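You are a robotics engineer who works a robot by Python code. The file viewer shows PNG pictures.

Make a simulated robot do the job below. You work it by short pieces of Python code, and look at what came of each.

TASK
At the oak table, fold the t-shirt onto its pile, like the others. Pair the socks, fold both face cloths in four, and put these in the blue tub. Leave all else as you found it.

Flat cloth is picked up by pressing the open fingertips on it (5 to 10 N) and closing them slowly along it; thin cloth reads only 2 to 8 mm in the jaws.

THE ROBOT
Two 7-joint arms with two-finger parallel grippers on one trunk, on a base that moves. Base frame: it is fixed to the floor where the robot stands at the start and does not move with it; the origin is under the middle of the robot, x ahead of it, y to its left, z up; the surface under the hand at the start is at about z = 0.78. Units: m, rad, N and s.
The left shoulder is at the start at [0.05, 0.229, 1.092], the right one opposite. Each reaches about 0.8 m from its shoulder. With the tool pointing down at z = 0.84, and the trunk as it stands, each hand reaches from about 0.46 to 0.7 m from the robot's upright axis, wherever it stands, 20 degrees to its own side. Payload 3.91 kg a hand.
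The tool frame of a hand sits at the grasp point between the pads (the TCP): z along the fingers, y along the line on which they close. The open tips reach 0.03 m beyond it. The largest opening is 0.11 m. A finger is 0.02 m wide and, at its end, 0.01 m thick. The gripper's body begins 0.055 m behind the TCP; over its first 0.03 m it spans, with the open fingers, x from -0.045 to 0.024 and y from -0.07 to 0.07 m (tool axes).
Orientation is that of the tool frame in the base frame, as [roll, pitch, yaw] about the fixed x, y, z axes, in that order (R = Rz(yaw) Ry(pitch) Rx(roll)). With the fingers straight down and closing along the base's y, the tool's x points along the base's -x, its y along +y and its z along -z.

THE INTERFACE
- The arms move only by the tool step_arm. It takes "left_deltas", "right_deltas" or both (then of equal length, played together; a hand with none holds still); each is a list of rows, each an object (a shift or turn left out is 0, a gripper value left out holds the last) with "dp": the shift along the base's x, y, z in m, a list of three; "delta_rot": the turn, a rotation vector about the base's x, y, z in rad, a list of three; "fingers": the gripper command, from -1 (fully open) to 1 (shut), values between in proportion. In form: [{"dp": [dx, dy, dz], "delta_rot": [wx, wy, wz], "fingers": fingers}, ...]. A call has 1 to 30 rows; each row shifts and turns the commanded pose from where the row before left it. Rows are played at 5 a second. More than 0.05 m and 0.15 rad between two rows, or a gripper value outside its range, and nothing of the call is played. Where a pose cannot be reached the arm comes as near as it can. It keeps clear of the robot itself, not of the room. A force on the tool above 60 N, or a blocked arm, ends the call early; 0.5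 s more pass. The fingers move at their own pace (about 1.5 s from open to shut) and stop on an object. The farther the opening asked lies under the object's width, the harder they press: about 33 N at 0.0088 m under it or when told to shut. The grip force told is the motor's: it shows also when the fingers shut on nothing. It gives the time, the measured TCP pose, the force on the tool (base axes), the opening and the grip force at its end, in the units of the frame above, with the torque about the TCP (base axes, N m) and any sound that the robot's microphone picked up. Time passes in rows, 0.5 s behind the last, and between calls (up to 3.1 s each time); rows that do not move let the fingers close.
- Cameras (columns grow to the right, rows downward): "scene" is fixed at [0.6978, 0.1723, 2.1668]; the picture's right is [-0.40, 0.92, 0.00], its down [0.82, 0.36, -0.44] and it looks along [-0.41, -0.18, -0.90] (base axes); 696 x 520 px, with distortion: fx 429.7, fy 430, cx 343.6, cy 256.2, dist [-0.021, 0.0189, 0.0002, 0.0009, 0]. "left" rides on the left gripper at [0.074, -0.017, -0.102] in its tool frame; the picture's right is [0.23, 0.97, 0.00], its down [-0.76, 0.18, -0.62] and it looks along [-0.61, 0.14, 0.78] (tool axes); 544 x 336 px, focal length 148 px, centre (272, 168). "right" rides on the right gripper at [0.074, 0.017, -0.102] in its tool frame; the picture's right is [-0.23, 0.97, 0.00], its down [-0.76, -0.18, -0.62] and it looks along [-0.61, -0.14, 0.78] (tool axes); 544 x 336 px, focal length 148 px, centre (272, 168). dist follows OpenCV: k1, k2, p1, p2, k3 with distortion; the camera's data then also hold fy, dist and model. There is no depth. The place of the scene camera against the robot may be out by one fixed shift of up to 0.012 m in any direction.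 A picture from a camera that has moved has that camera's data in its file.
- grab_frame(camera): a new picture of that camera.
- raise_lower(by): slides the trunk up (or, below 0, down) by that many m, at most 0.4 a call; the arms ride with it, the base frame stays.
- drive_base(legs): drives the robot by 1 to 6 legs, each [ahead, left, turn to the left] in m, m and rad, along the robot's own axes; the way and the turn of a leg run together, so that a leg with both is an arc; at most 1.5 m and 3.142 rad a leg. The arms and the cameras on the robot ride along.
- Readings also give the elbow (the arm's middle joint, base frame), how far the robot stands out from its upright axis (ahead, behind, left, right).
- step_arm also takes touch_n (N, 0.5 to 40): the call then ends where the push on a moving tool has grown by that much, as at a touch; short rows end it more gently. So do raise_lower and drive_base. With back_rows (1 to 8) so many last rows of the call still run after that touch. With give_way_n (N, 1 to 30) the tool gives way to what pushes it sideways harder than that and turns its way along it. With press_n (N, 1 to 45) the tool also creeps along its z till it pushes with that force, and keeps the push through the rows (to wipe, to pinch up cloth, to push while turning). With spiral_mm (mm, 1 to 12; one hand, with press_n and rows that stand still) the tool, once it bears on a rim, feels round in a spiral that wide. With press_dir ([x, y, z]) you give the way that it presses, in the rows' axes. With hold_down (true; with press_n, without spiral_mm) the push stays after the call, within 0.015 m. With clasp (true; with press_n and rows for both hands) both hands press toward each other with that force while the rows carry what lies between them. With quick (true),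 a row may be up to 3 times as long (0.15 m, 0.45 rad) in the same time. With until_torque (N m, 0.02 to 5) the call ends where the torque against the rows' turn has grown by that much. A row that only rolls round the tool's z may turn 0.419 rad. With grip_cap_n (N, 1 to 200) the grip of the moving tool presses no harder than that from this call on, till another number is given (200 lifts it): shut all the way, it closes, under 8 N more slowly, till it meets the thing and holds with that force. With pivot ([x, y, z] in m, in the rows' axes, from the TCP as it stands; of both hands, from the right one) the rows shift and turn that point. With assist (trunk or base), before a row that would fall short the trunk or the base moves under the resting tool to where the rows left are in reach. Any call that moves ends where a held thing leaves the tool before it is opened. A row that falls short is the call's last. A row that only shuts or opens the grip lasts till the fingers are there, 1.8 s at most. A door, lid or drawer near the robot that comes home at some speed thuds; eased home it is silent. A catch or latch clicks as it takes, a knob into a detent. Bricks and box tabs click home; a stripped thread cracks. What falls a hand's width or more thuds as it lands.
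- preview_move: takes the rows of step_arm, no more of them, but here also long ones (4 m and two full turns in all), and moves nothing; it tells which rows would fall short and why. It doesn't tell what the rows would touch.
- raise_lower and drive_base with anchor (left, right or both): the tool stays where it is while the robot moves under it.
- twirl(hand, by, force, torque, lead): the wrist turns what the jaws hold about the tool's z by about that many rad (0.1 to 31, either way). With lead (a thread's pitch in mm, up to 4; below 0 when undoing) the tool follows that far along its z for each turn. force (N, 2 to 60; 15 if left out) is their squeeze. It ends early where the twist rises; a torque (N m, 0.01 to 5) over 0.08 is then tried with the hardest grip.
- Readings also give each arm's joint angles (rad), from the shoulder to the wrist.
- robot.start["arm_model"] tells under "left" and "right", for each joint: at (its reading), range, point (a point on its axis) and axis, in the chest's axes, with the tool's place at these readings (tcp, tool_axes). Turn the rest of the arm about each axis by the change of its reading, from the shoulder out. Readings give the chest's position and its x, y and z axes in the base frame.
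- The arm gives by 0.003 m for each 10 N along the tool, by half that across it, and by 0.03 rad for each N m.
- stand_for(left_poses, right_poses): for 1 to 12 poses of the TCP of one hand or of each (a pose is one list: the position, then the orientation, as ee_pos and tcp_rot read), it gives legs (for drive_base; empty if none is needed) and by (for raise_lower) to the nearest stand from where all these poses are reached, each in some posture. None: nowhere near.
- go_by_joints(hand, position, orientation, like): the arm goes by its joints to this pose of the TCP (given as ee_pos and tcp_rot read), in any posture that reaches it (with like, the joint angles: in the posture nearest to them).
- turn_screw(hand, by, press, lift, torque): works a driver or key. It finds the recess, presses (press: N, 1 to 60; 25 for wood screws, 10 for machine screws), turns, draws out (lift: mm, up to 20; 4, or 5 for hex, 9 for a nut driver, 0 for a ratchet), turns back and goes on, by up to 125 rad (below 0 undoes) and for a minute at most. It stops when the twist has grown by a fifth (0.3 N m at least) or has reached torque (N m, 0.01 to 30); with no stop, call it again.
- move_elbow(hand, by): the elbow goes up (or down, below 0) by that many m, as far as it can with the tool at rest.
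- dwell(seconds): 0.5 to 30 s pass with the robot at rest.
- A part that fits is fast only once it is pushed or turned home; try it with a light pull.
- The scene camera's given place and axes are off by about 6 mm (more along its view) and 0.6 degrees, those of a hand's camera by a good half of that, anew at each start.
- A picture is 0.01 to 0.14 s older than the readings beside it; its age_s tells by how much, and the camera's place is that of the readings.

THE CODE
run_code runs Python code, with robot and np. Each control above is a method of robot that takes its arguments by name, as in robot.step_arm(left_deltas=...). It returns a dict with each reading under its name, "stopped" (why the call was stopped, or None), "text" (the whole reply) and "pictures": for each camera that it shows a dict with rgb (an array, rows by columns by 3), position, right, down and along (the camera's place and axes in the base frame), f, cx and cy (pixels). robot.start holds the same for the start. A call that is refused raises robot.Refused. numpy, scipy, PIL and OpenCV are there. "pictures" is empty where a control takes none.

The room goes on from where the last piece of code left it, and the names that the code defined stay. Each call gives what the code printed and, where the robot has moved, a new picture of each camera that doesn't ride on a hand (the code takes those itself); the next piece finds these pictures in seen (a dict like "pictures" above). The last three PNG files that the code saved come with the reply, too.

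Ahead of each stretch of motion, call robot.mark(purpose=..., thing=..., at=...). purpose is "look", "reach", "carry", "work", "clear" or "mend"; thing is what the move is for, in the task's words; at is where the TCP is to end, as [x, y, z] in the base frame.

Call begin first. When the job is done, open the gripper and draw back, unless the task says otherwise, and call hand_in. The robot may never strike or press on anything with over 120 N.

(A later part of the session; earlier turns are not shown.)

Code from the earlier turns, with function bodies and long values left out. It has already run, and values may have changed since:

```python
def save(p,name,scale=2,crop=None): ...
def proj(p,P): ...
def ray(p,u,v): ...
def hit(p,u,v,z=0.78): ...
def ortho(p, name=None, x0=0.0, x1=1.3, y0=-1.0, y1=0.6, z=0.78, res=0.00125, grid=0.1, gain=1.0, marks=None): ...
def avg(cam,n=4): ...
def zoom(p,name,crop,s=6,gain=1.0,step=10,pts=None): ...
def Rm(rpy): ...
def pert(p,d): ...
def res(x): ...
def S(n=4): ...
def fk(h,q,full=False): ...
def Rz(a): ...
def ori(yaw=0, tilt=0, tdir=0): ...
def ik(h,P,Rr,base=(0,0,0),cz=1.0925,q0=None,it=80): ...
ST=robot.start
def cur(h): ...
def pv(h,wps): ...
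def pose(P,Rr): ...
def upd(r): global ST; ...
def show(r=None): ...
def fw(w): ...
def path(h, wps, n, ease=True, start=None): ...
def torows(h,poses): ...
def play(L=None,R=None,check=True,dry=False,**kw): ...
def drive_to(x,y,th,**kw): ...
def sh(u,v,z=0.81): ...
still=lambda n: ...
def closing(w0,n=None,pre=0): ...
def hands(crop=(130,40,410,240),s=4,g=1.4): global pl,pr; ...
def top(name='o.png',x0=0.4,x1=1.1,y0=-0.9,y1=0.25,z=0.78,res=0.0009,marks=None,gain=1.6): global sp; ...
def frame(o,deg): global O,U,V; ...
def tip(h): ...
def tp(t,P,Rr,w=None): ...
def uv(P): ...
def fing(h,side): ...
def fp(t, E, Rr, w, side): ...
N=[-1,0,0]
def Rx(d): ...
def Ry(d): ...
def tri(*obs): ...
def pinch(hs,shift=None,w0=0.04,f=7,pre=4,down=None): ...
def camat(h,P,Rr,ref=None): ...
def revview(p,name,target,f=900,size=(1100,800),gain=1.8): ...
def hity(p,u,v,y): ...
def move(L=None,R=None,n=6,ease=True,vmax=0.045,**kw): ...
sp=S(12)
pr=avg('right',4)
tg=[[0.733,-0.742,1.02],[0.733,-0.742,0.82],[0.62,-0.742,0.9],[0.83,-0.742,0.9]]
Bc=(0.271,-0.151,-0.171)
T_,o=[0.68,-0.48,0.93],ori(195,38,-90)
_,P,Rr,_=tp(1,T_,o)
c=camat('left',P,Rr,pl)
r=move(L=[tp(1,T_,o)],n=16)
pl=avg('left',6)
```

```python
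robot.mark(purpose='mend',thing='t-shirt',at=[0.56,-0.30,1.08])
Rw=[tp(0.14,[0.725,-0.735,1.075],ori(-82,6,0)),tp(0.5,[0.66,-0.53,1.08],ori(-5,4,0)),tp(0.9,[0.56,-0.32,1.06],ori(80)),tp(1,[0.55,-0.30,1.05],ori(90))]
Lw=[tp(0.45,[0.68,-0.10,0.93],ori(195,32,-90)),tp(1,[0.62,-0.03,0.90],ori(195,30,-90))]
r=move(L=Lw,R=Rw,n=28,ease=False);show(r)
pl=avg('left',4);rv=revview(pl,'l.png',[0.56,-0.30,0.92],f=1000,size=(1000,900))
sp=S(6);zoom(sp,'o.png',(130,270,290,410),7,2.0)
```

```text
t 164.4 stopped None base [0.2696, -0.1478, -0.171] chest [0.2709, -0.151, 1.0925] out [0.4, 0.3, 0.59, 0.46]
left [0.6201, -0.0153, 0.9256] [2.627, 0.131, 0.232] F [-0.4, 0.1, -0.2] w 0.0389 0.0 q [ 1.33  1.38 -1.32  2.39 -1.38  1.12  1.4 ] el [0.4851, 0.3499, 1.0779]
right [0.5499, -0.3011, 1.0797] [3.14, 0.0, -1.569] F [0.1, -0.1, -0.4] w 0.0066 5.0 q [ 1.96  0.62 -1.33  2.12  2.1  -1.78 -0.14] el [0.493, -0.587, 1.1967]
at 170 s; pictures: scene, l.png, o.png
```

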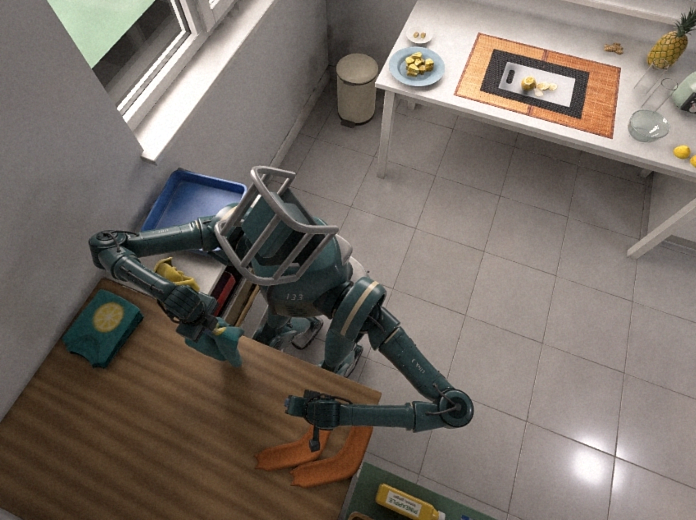

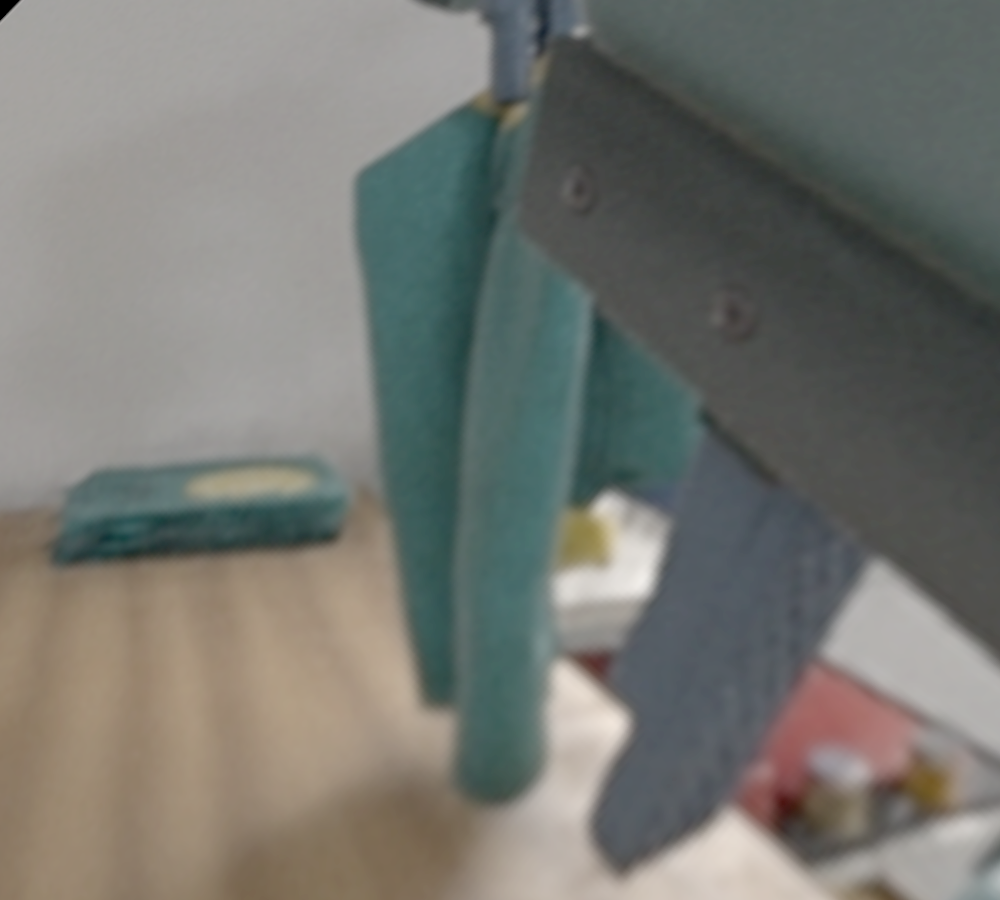

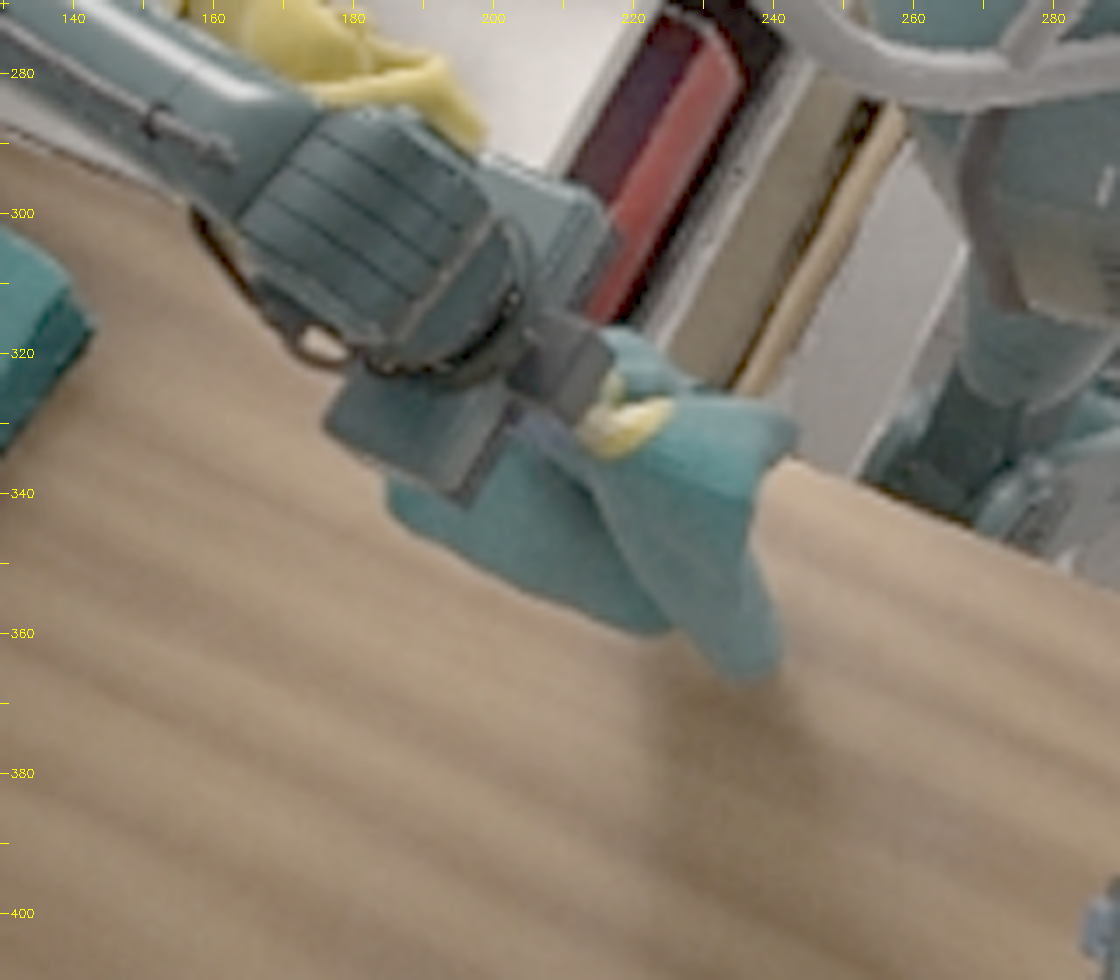

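```python
print(hity(rv,500,800,-0.24),hity(rv,435,708,-0.36))
robot.mark(purpose='mend',thing='t-shirt',at=[0.68,-0.30,1.0])
r=move(R=[tp(0.35,[0.585,-0.30,1.012],ori(90)),tp(1,[0.69,-0.30,0.965],ori(90))],n=10);show(r)
pl=avg('left',4);rv=revview(pl,'l.png',[0.62,-0.30,0.86],f=1000,size=(1100,800))
sp=S(6);zoom(sp,'o.png',(130,290,290,430),7,2.0)
pr=avg('right',3);zoom(pr,'r.png',(130,0,450,220),4,1.8)
```

```text
[ 0.581 -0.24   0.806] [ 0.572 -0.36   0.786]
t 173.3 stopped None base [0.2696, -0.1478, -0.171] chest [0.2709, -0.1511, 1.0931] out [0.5, 0.3, 0.59, 0.41]
left [0.6202, -0.0154, 0.9257] [2.627, 0.131, 0.232] F [-0.4, 0.2, -0.2] w 0.0389 0.1 q [ 1.33  1.38 -1.33  2.39 -1.38  1.12  1.4 ] el [0.486, 0.3489, 1.0789]
right [0.691, -0.3, 0.9944] [3.138, -0.002, -1.57] F [0.2, -0.1, 0.1] w 0.0066 5.0 q [ 1.75  0.48 -1.51  1.72  1.75 -1.7  -0.48] el [0.5371, -0.555, 1.145]
at 174 s; pictures: scene, l.png, o.png, r.png
```

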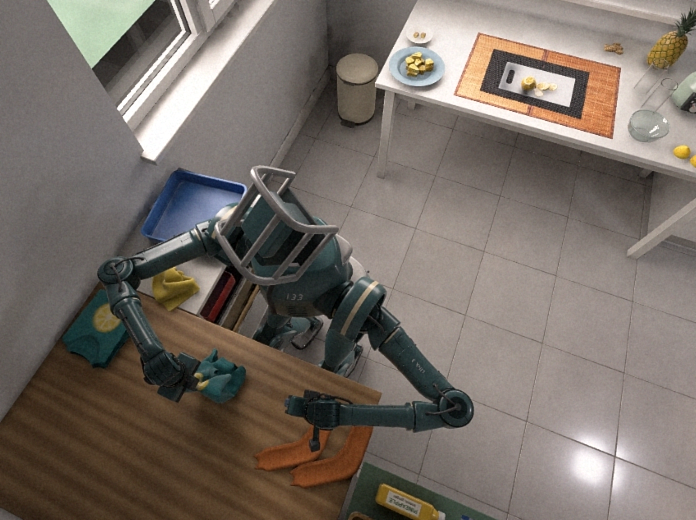

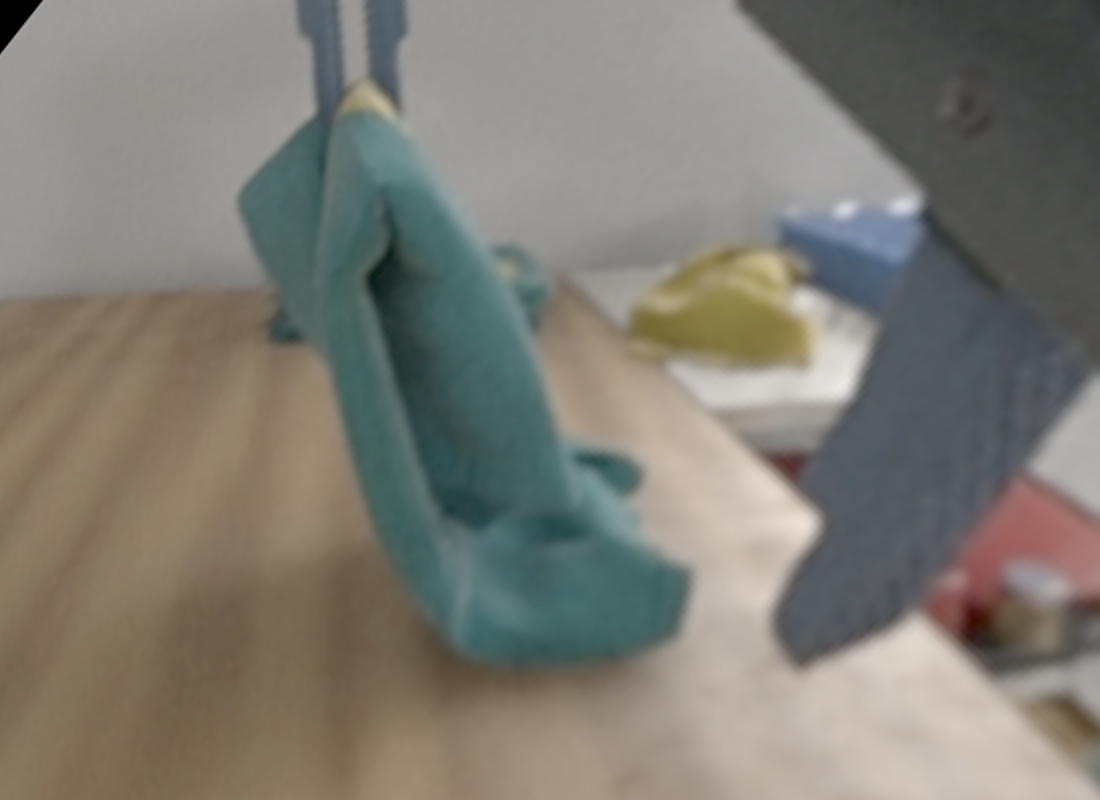

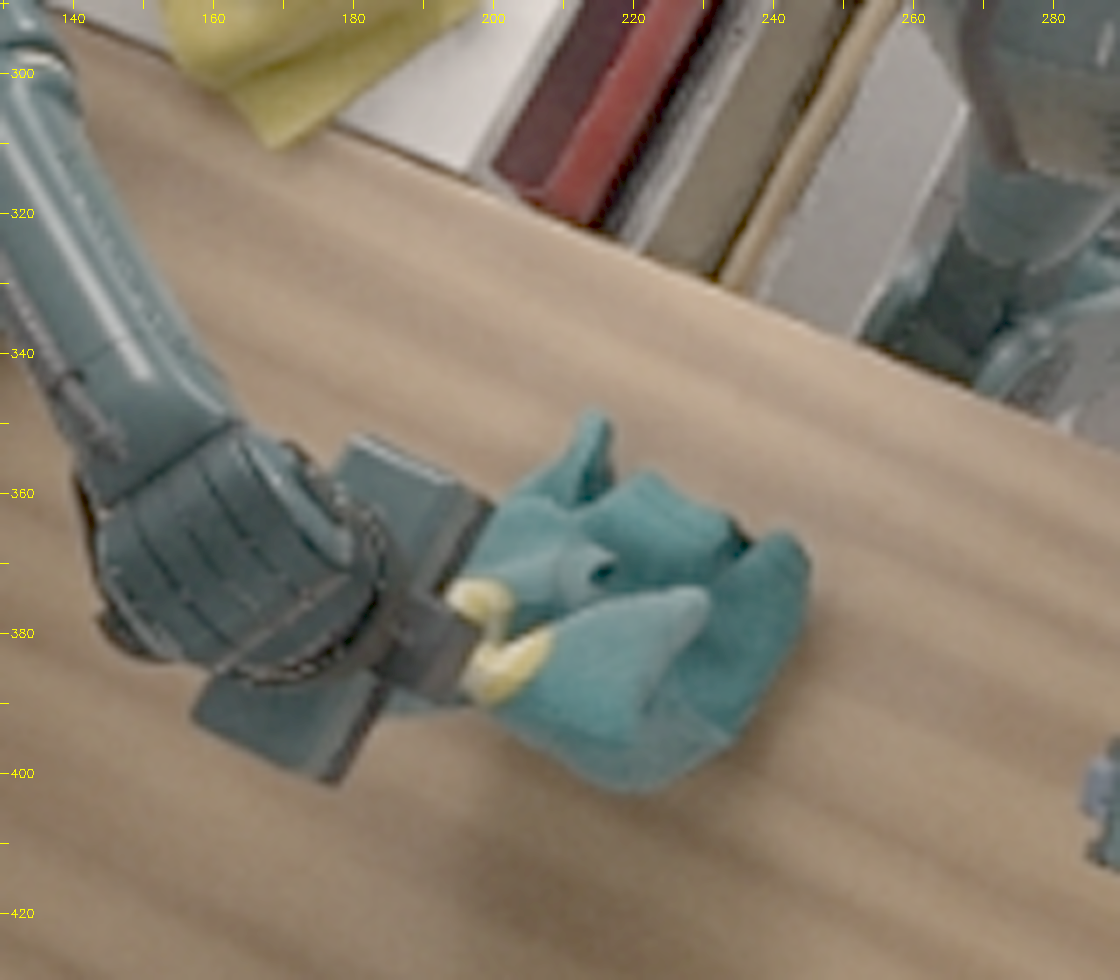

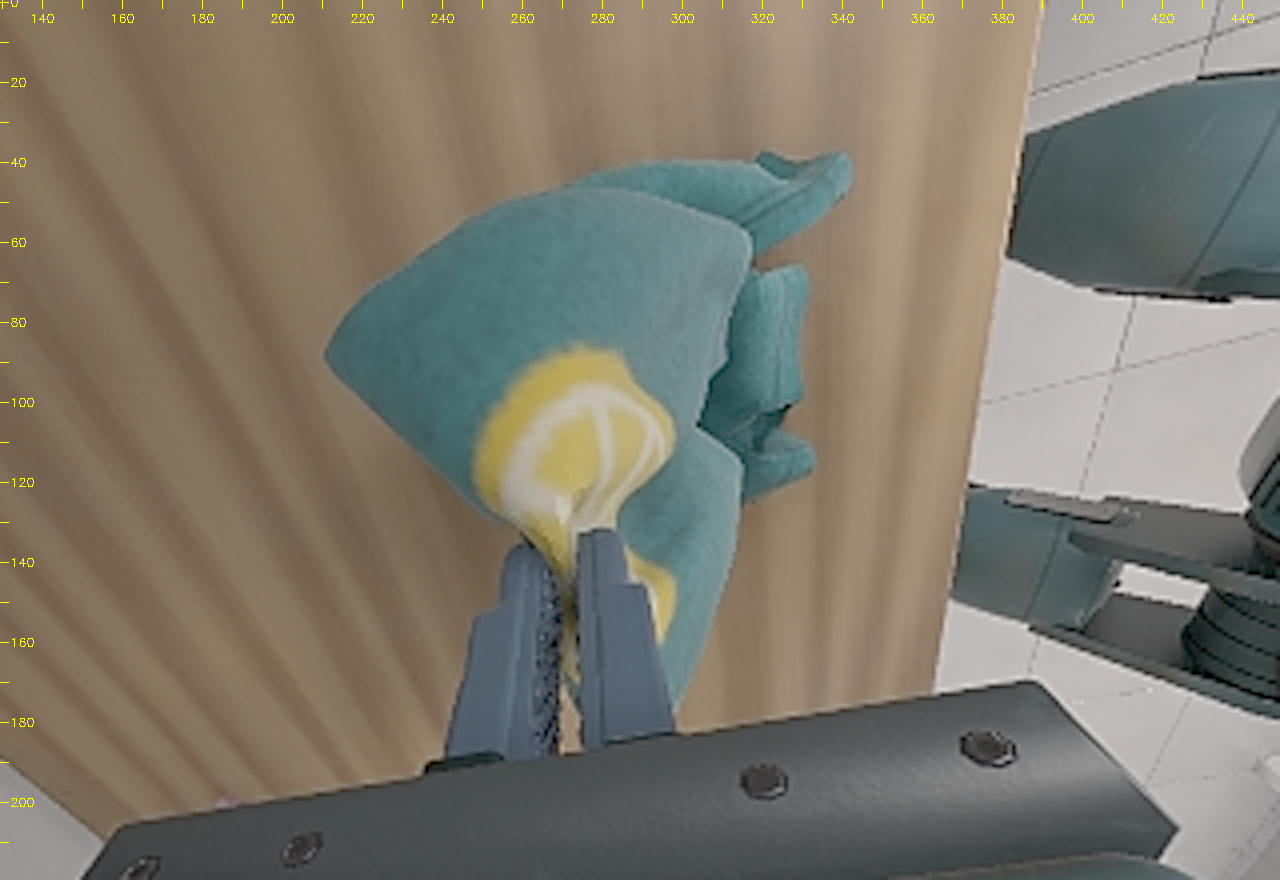

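```python
Y=-0.26
robot.mark(purpose='mend',thing='t-shirt',at=[0.61,Y,0.97])
r=move(R=[tp(0.3,[0.755,-0.285,1.045],ori(90)),tp(0.5,[0.79,Y,1.035],ori(90)),tp(0.65,[0.745,Y,1.003],ori(90)),tp(1,[0.625,Y,0.945],ori(90))],n=20);show(r)
pl=avg('left',4);rv=revview(pl,'l.png',[0.66,Y,0.86],f=800,size=(1100,800))
sp=S(6);zoom(sp,'o.png',(140,300,300,450),7,2.0)
pr=avg('right',3);zoom(pr,'r.png',(130,0,450,220),4,1.8)
```

```text
t 178.6 stopped None base [0.2696, -0.1478, -0.171] chest [0.2708, -0.1511, 1.0932] out [0.42, 0.3, 0.59, 0.4]
left [0.6202, -0.0153, 0.9257] [2.627, 0.131, 0.232] F [-0.4, 0.2, -0.3] w 0.0389 0.1 q [ 1.33  1.38 -1.33  2.39 -1.38  1.12  1.4 ] el [0.4859, 0.3501, 1.079]
right [0.6239, -0.26, 0.9756] [-3.136, 0.002, -1.573] F [0.1, -0.2, -0.2] w 0.0066 5.3 q [ 1.74  0.45 -1.52  1.97  1.76 -1.63 -0.21] el [0.5411, -0.5489, 1.1441]
at 180 s; pictures: scene, l.png, o.png, r.png
```

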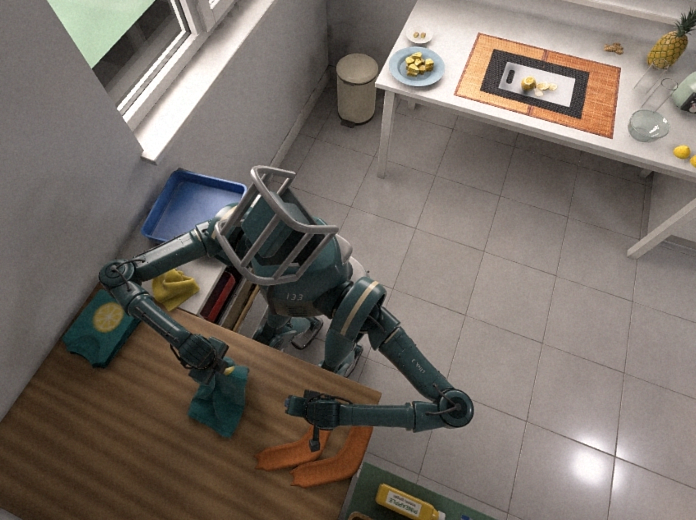

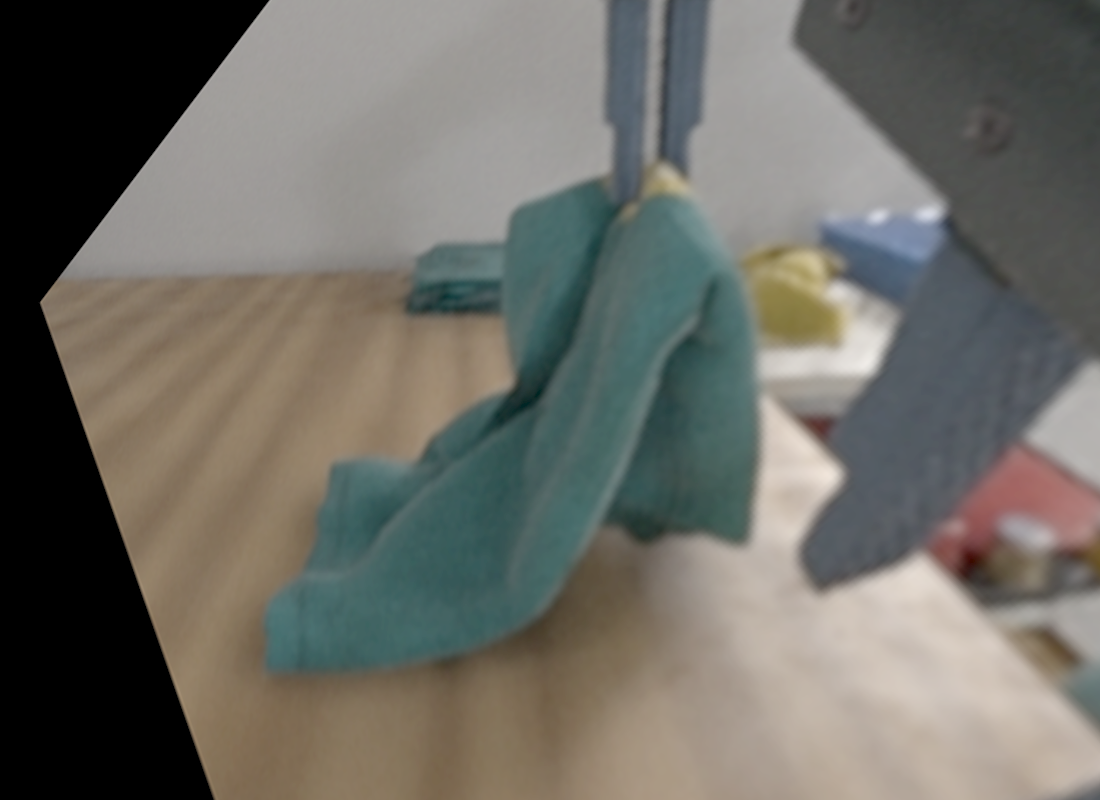

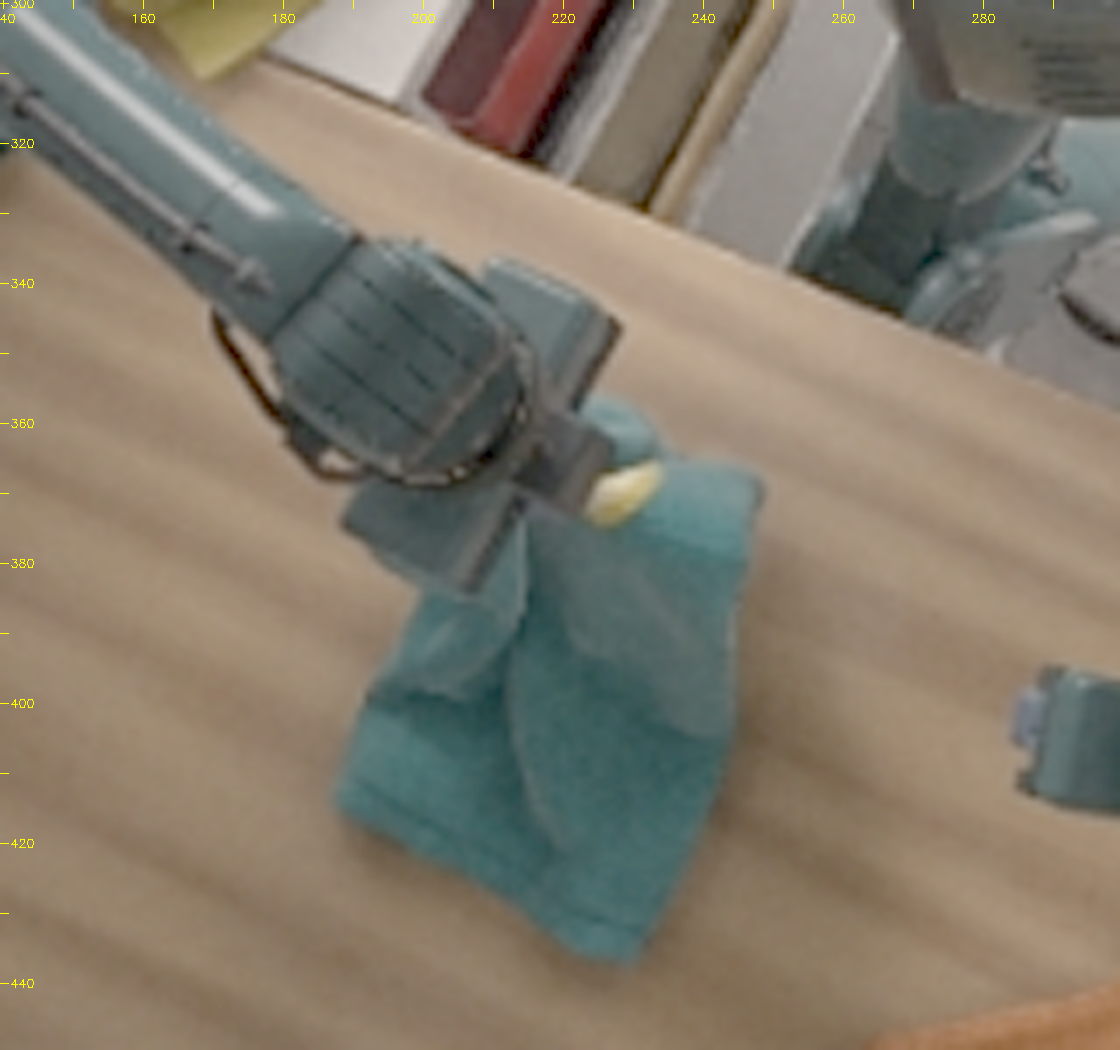

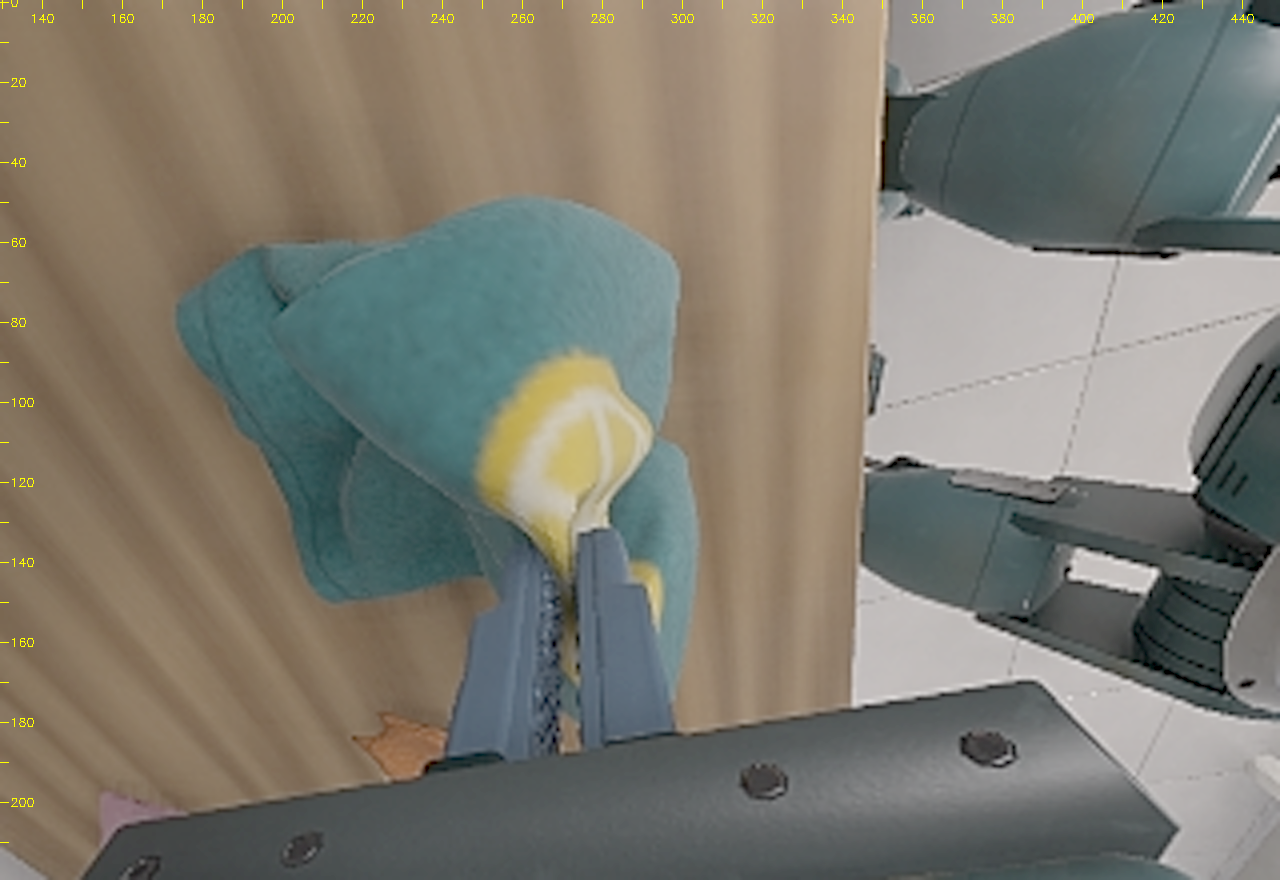

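```python
robot.mark(purpose='mend',thing='t-shirt',at=[0.75,Y,0.85])
r=move(R=[tp(0.3,[0.662,Y,0.918],ori(90)),tp(0.65,[0.722,Y,0.870],ori(90)),tp(1,[0.755,Y,0.825],ori(90))],n=11);show(r)
pl=avg('left',4);rv=revview(pl,'l.png',[0.68,Y,0.82],f=900,size=(1100,800))
sp=S(6);zoom(sp,'o.png',(140,320,300,470),7,2.0)
pr=avg('right',3);zoom(pr,'r.png',(100,0,500,220),3.3,1.8)
```

```text
t 183.0 stopped None base [0.2696, -0.1478, -0.171] chest [0.2709, -0.151, 1.092] out [0.55, 0.3, 0.59, 0.35]
left [0.6202, -0.0154, 0.9257] [2.627, 0.131, 0.232] F [-0.5, 0.2, -0.2] w 0.0389 0.0 q [ 1.33  1.38 -1.32  2.39 -1.38  1.12  1.4 ] el [0.4859, 0.3491, 1.0782]
right [0.7553, -0.2601, 0.8544] [3.141, -0.002, -1.572] F [-0.1, 0.1, 0.2] w 0.0066 5.0 q [ 1.53  0.26 -1.66  1.4   1.55 -1.46 -0.59] el [0.5719, -0.496, 1.0769]
at 186 s; pictures: scene, l.png, o.png, r.png
```

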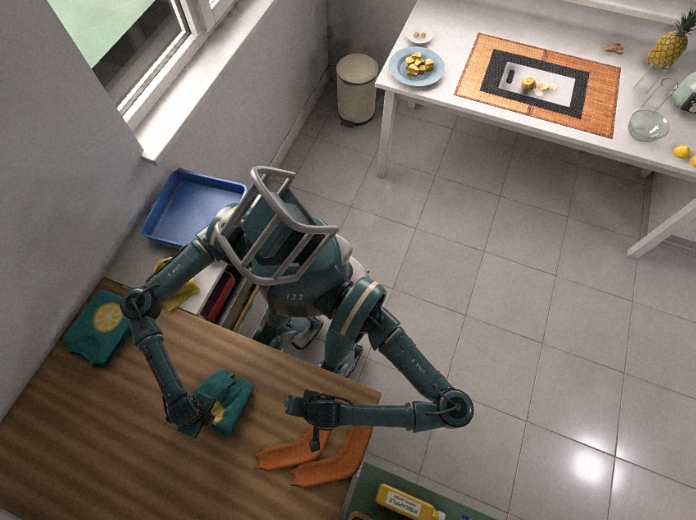

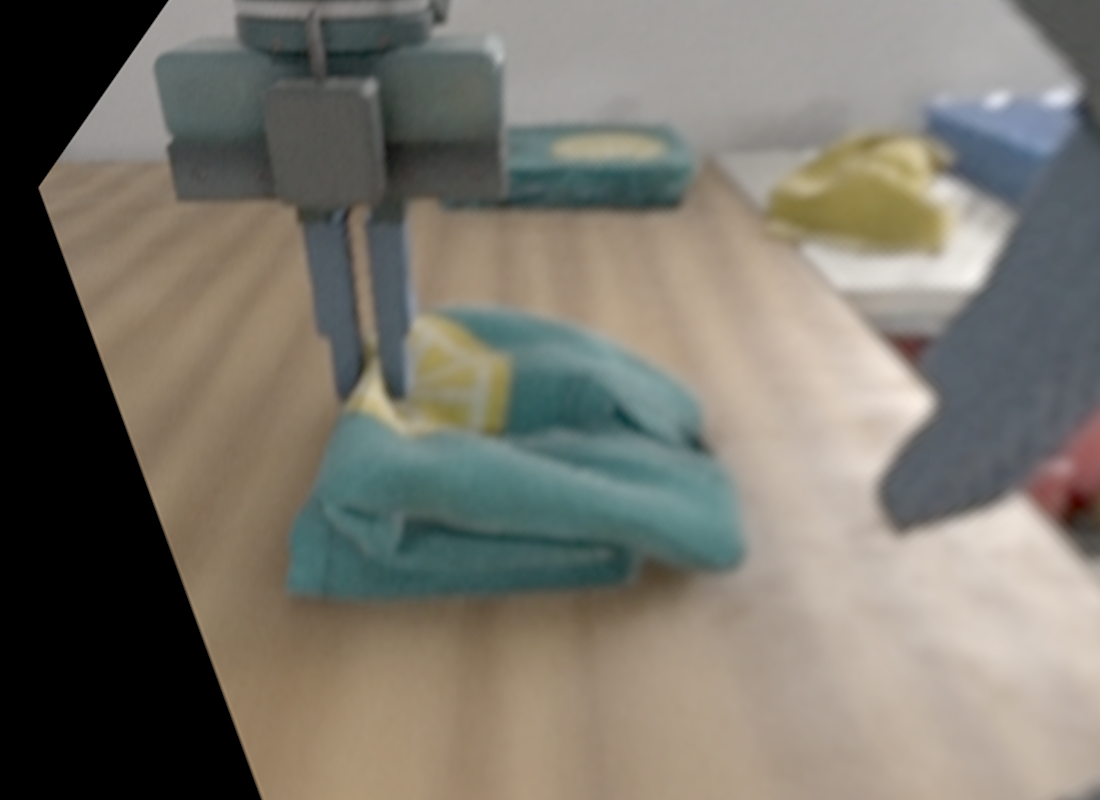

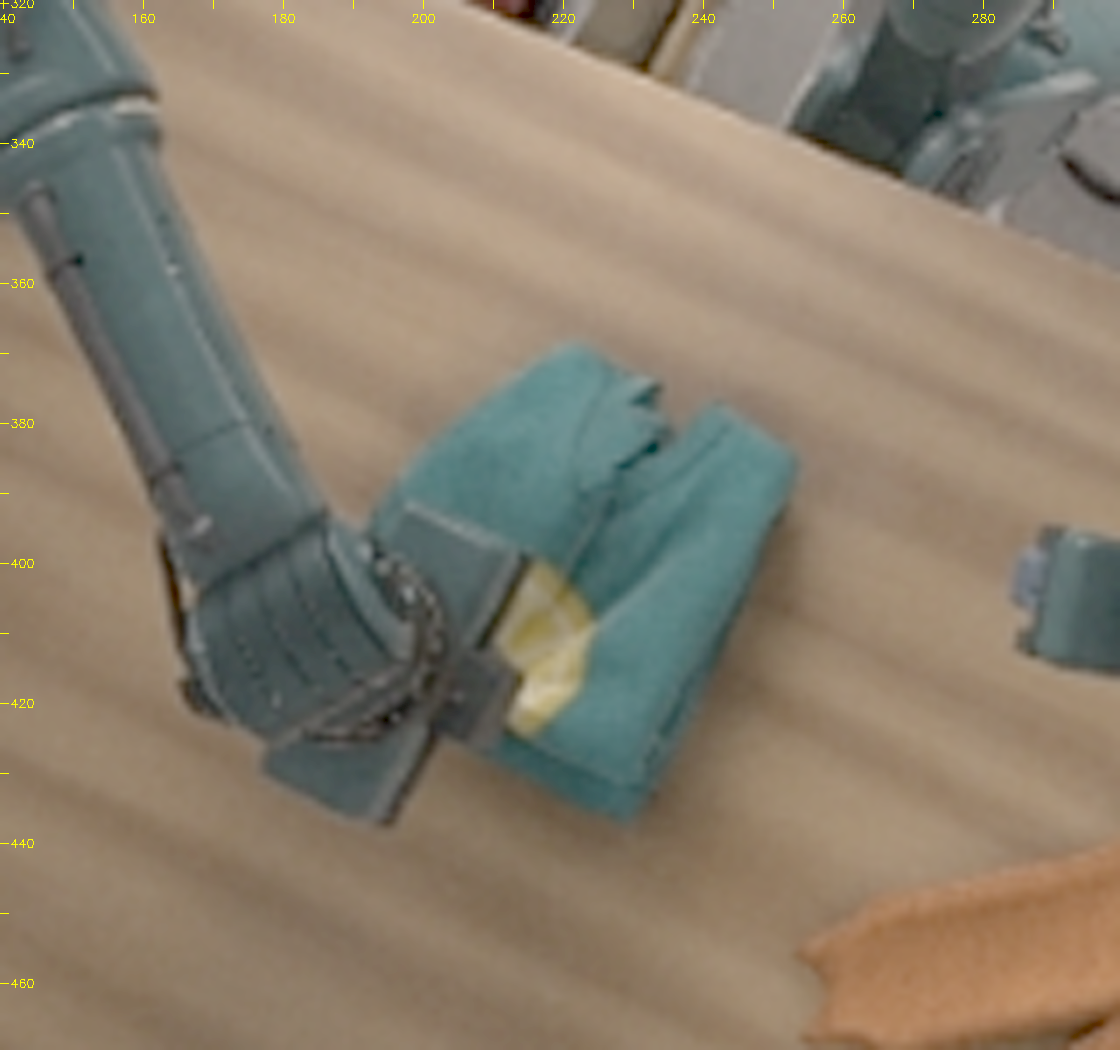

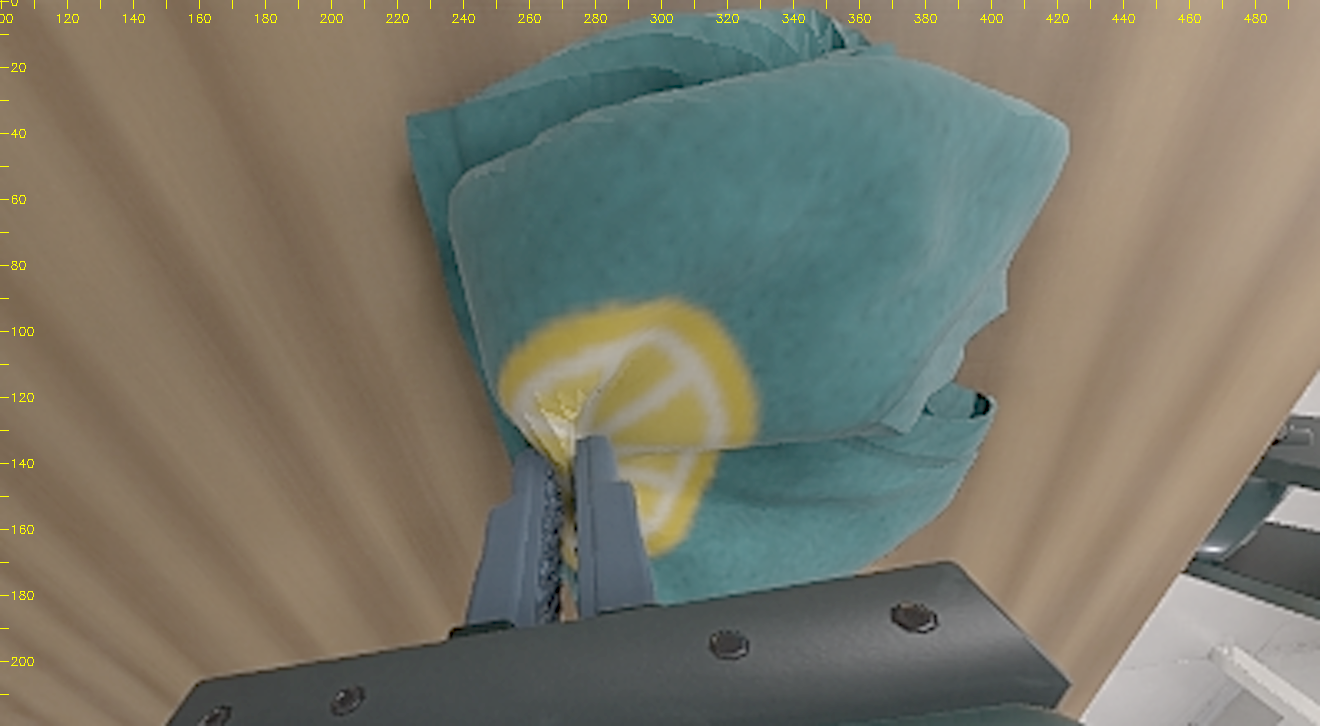

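```python
robot.mark(purpose='mend',thing='t-shirt',at=[0.62,-0.33,0.92])
r=move(R=[tp(0.2,[0.755,Y,0.828],ori(90),0.04),tp(0.5,[0.735,-0.29,0.895],ori(90),0.04),tp(1,[0.625,-0.335,0.89],ori(90,12,90),0.04)],n=13);show(r)
pl=avg('left',4);rv=revview(pl,'l.png',[0.66,Y,0.82],f=1100,size=(1100,800))
top(x0=0.5,x1=0.85,y0=-0.45,y1=-0.1,res=0.0004,z=0.795,gain=1.9)
pr=avg('right',3);ortho(pr,'r.png',x0=0.54,x1=0.82,y0=-0.40,y1=-0.12,z=0.795,res=0.0003,gain=1.9,grid=0.02)
```

```text
t 188.9 stopped None base [0.2696, -0.1478, -0.171] chest [0.2708, -0.1509, 1.0929] out [0.44, 0.3, 0.59, 0.5]
left [0.6202, -0.0152, 0.9256] [2.627, 0.131, 0.232] F [-0.4, 0.5, -0.1] w 0.0389 0.0 q [ 1.33  1.38 -1.33  2.39 -1.38  1.12  1.4 ] el [0.485, 0.3499, 1.0789]
right [0.6253, -0.3408, 0.9203] [-3.138, 0.204, -1.572] F [0.0, -0.2, 0.4] w 0.0401 0.0 q [ 1.58  0.83 -1.53  2.08  1.69 -1.42 -0.49] el [0.4671, -0.6352, 1.095]
at 189 s; pictures: scene, l.png, o.png, r.png
```

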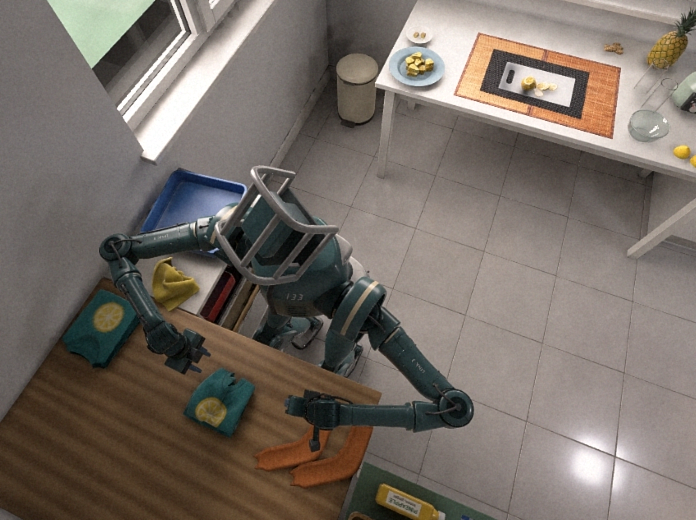

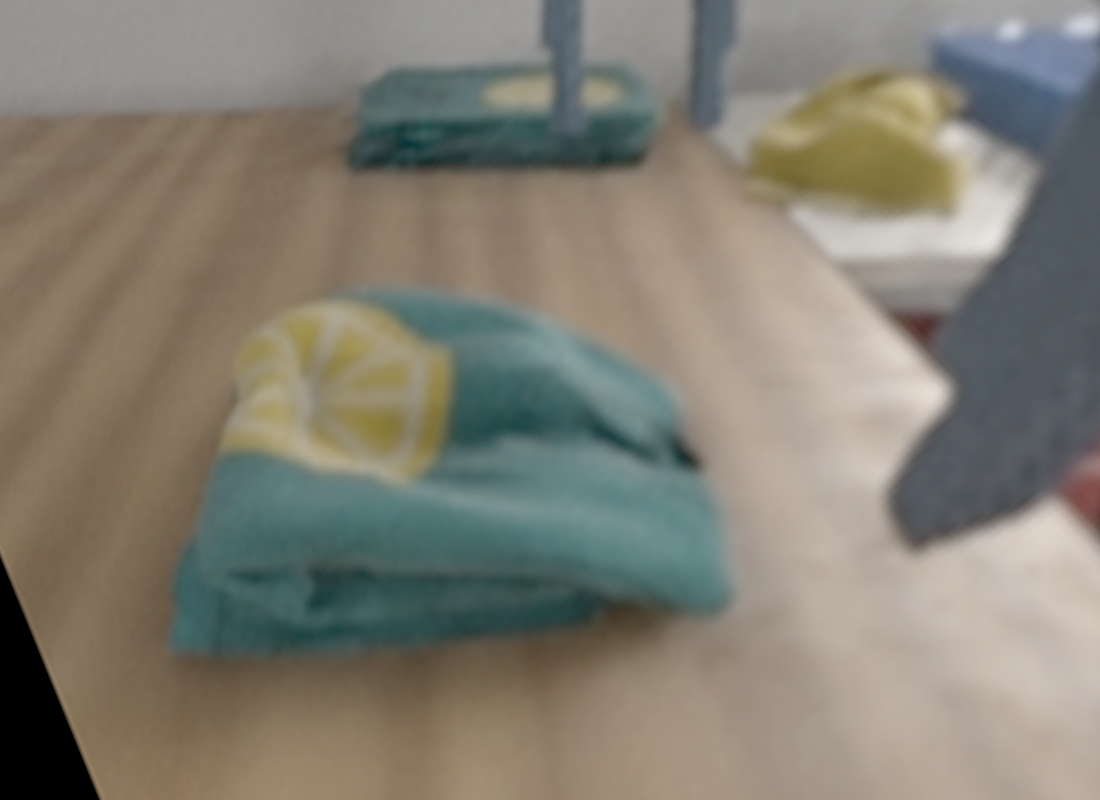

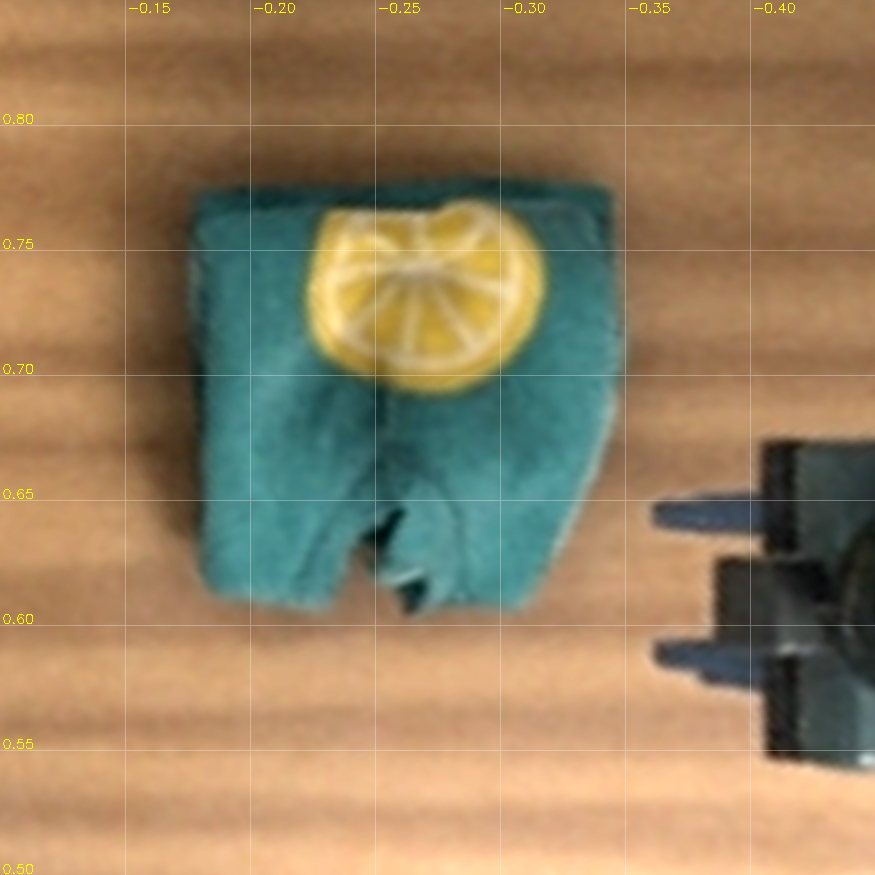

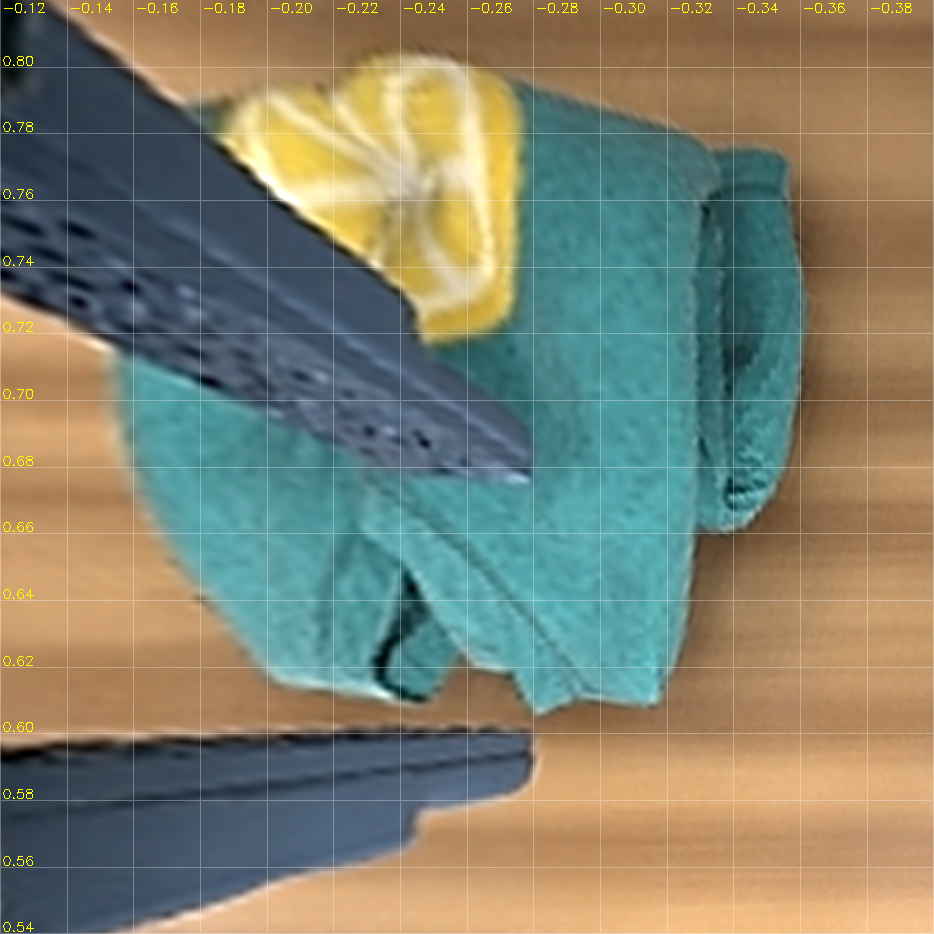

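```python
OL=ori(90,20,-90);OR=ori(90,15,90)
def oL(p): return Ry(-p)@OL
def oR(p): return Ry(-p)@OR
print(oL(20)[:,2].round(2),oR(20)[:,2].round(2))
w=0.04
robot.mark(purpose='mend',thing='t-shirt',at=[0.64,-0.19,0.83])
r=move(L=[fp(0.72,[0.62,-0.16,0.85],oL(16),w,N),fp(1,[0.624,-0.197,0.806],oL(20),w,N)],R=[fp(0.72,[0.62,-0.315,0.84],oR(16),w,N),fp(1,[0.624,-0.303,0.806],oR(20),w,N)],n=16);show(r)
hands((130,40,410,230),4,1.7)
```

```text
[ 0.32 -0.34 -0.88] [ 0.33  0.26 -0.91]
t 194.6 stopped None base [0.2696, -0.1478, -0.171] chest [0.2708, -0.1509, 1.0936] out [0.42, 0.3, 0.44, 0.51]
left [0.6326, -0.1872, 0.8393] [-2.764, -0.323, -1.696] F [-0.1, 0.7, -0.2] w 0.0389 0.0 q [ 1.35  0.56 -1.69  2.26 -2.32  1.3   0.33] el [0.6452, 0.1669, 1.0302]
right [0.6322, -0.3113, 0.84] [-2.784, 0.25, -1.474] F [0.1, -0.6, 0.4] w 0.0401 0.1 q [ 1.37  0.85 -1.66  2.24  1.06 -1.11 -0.3 ] el [0.4568, -0.638, 1.049]
at 195 s; pictures: scene, l.png, r.png
```

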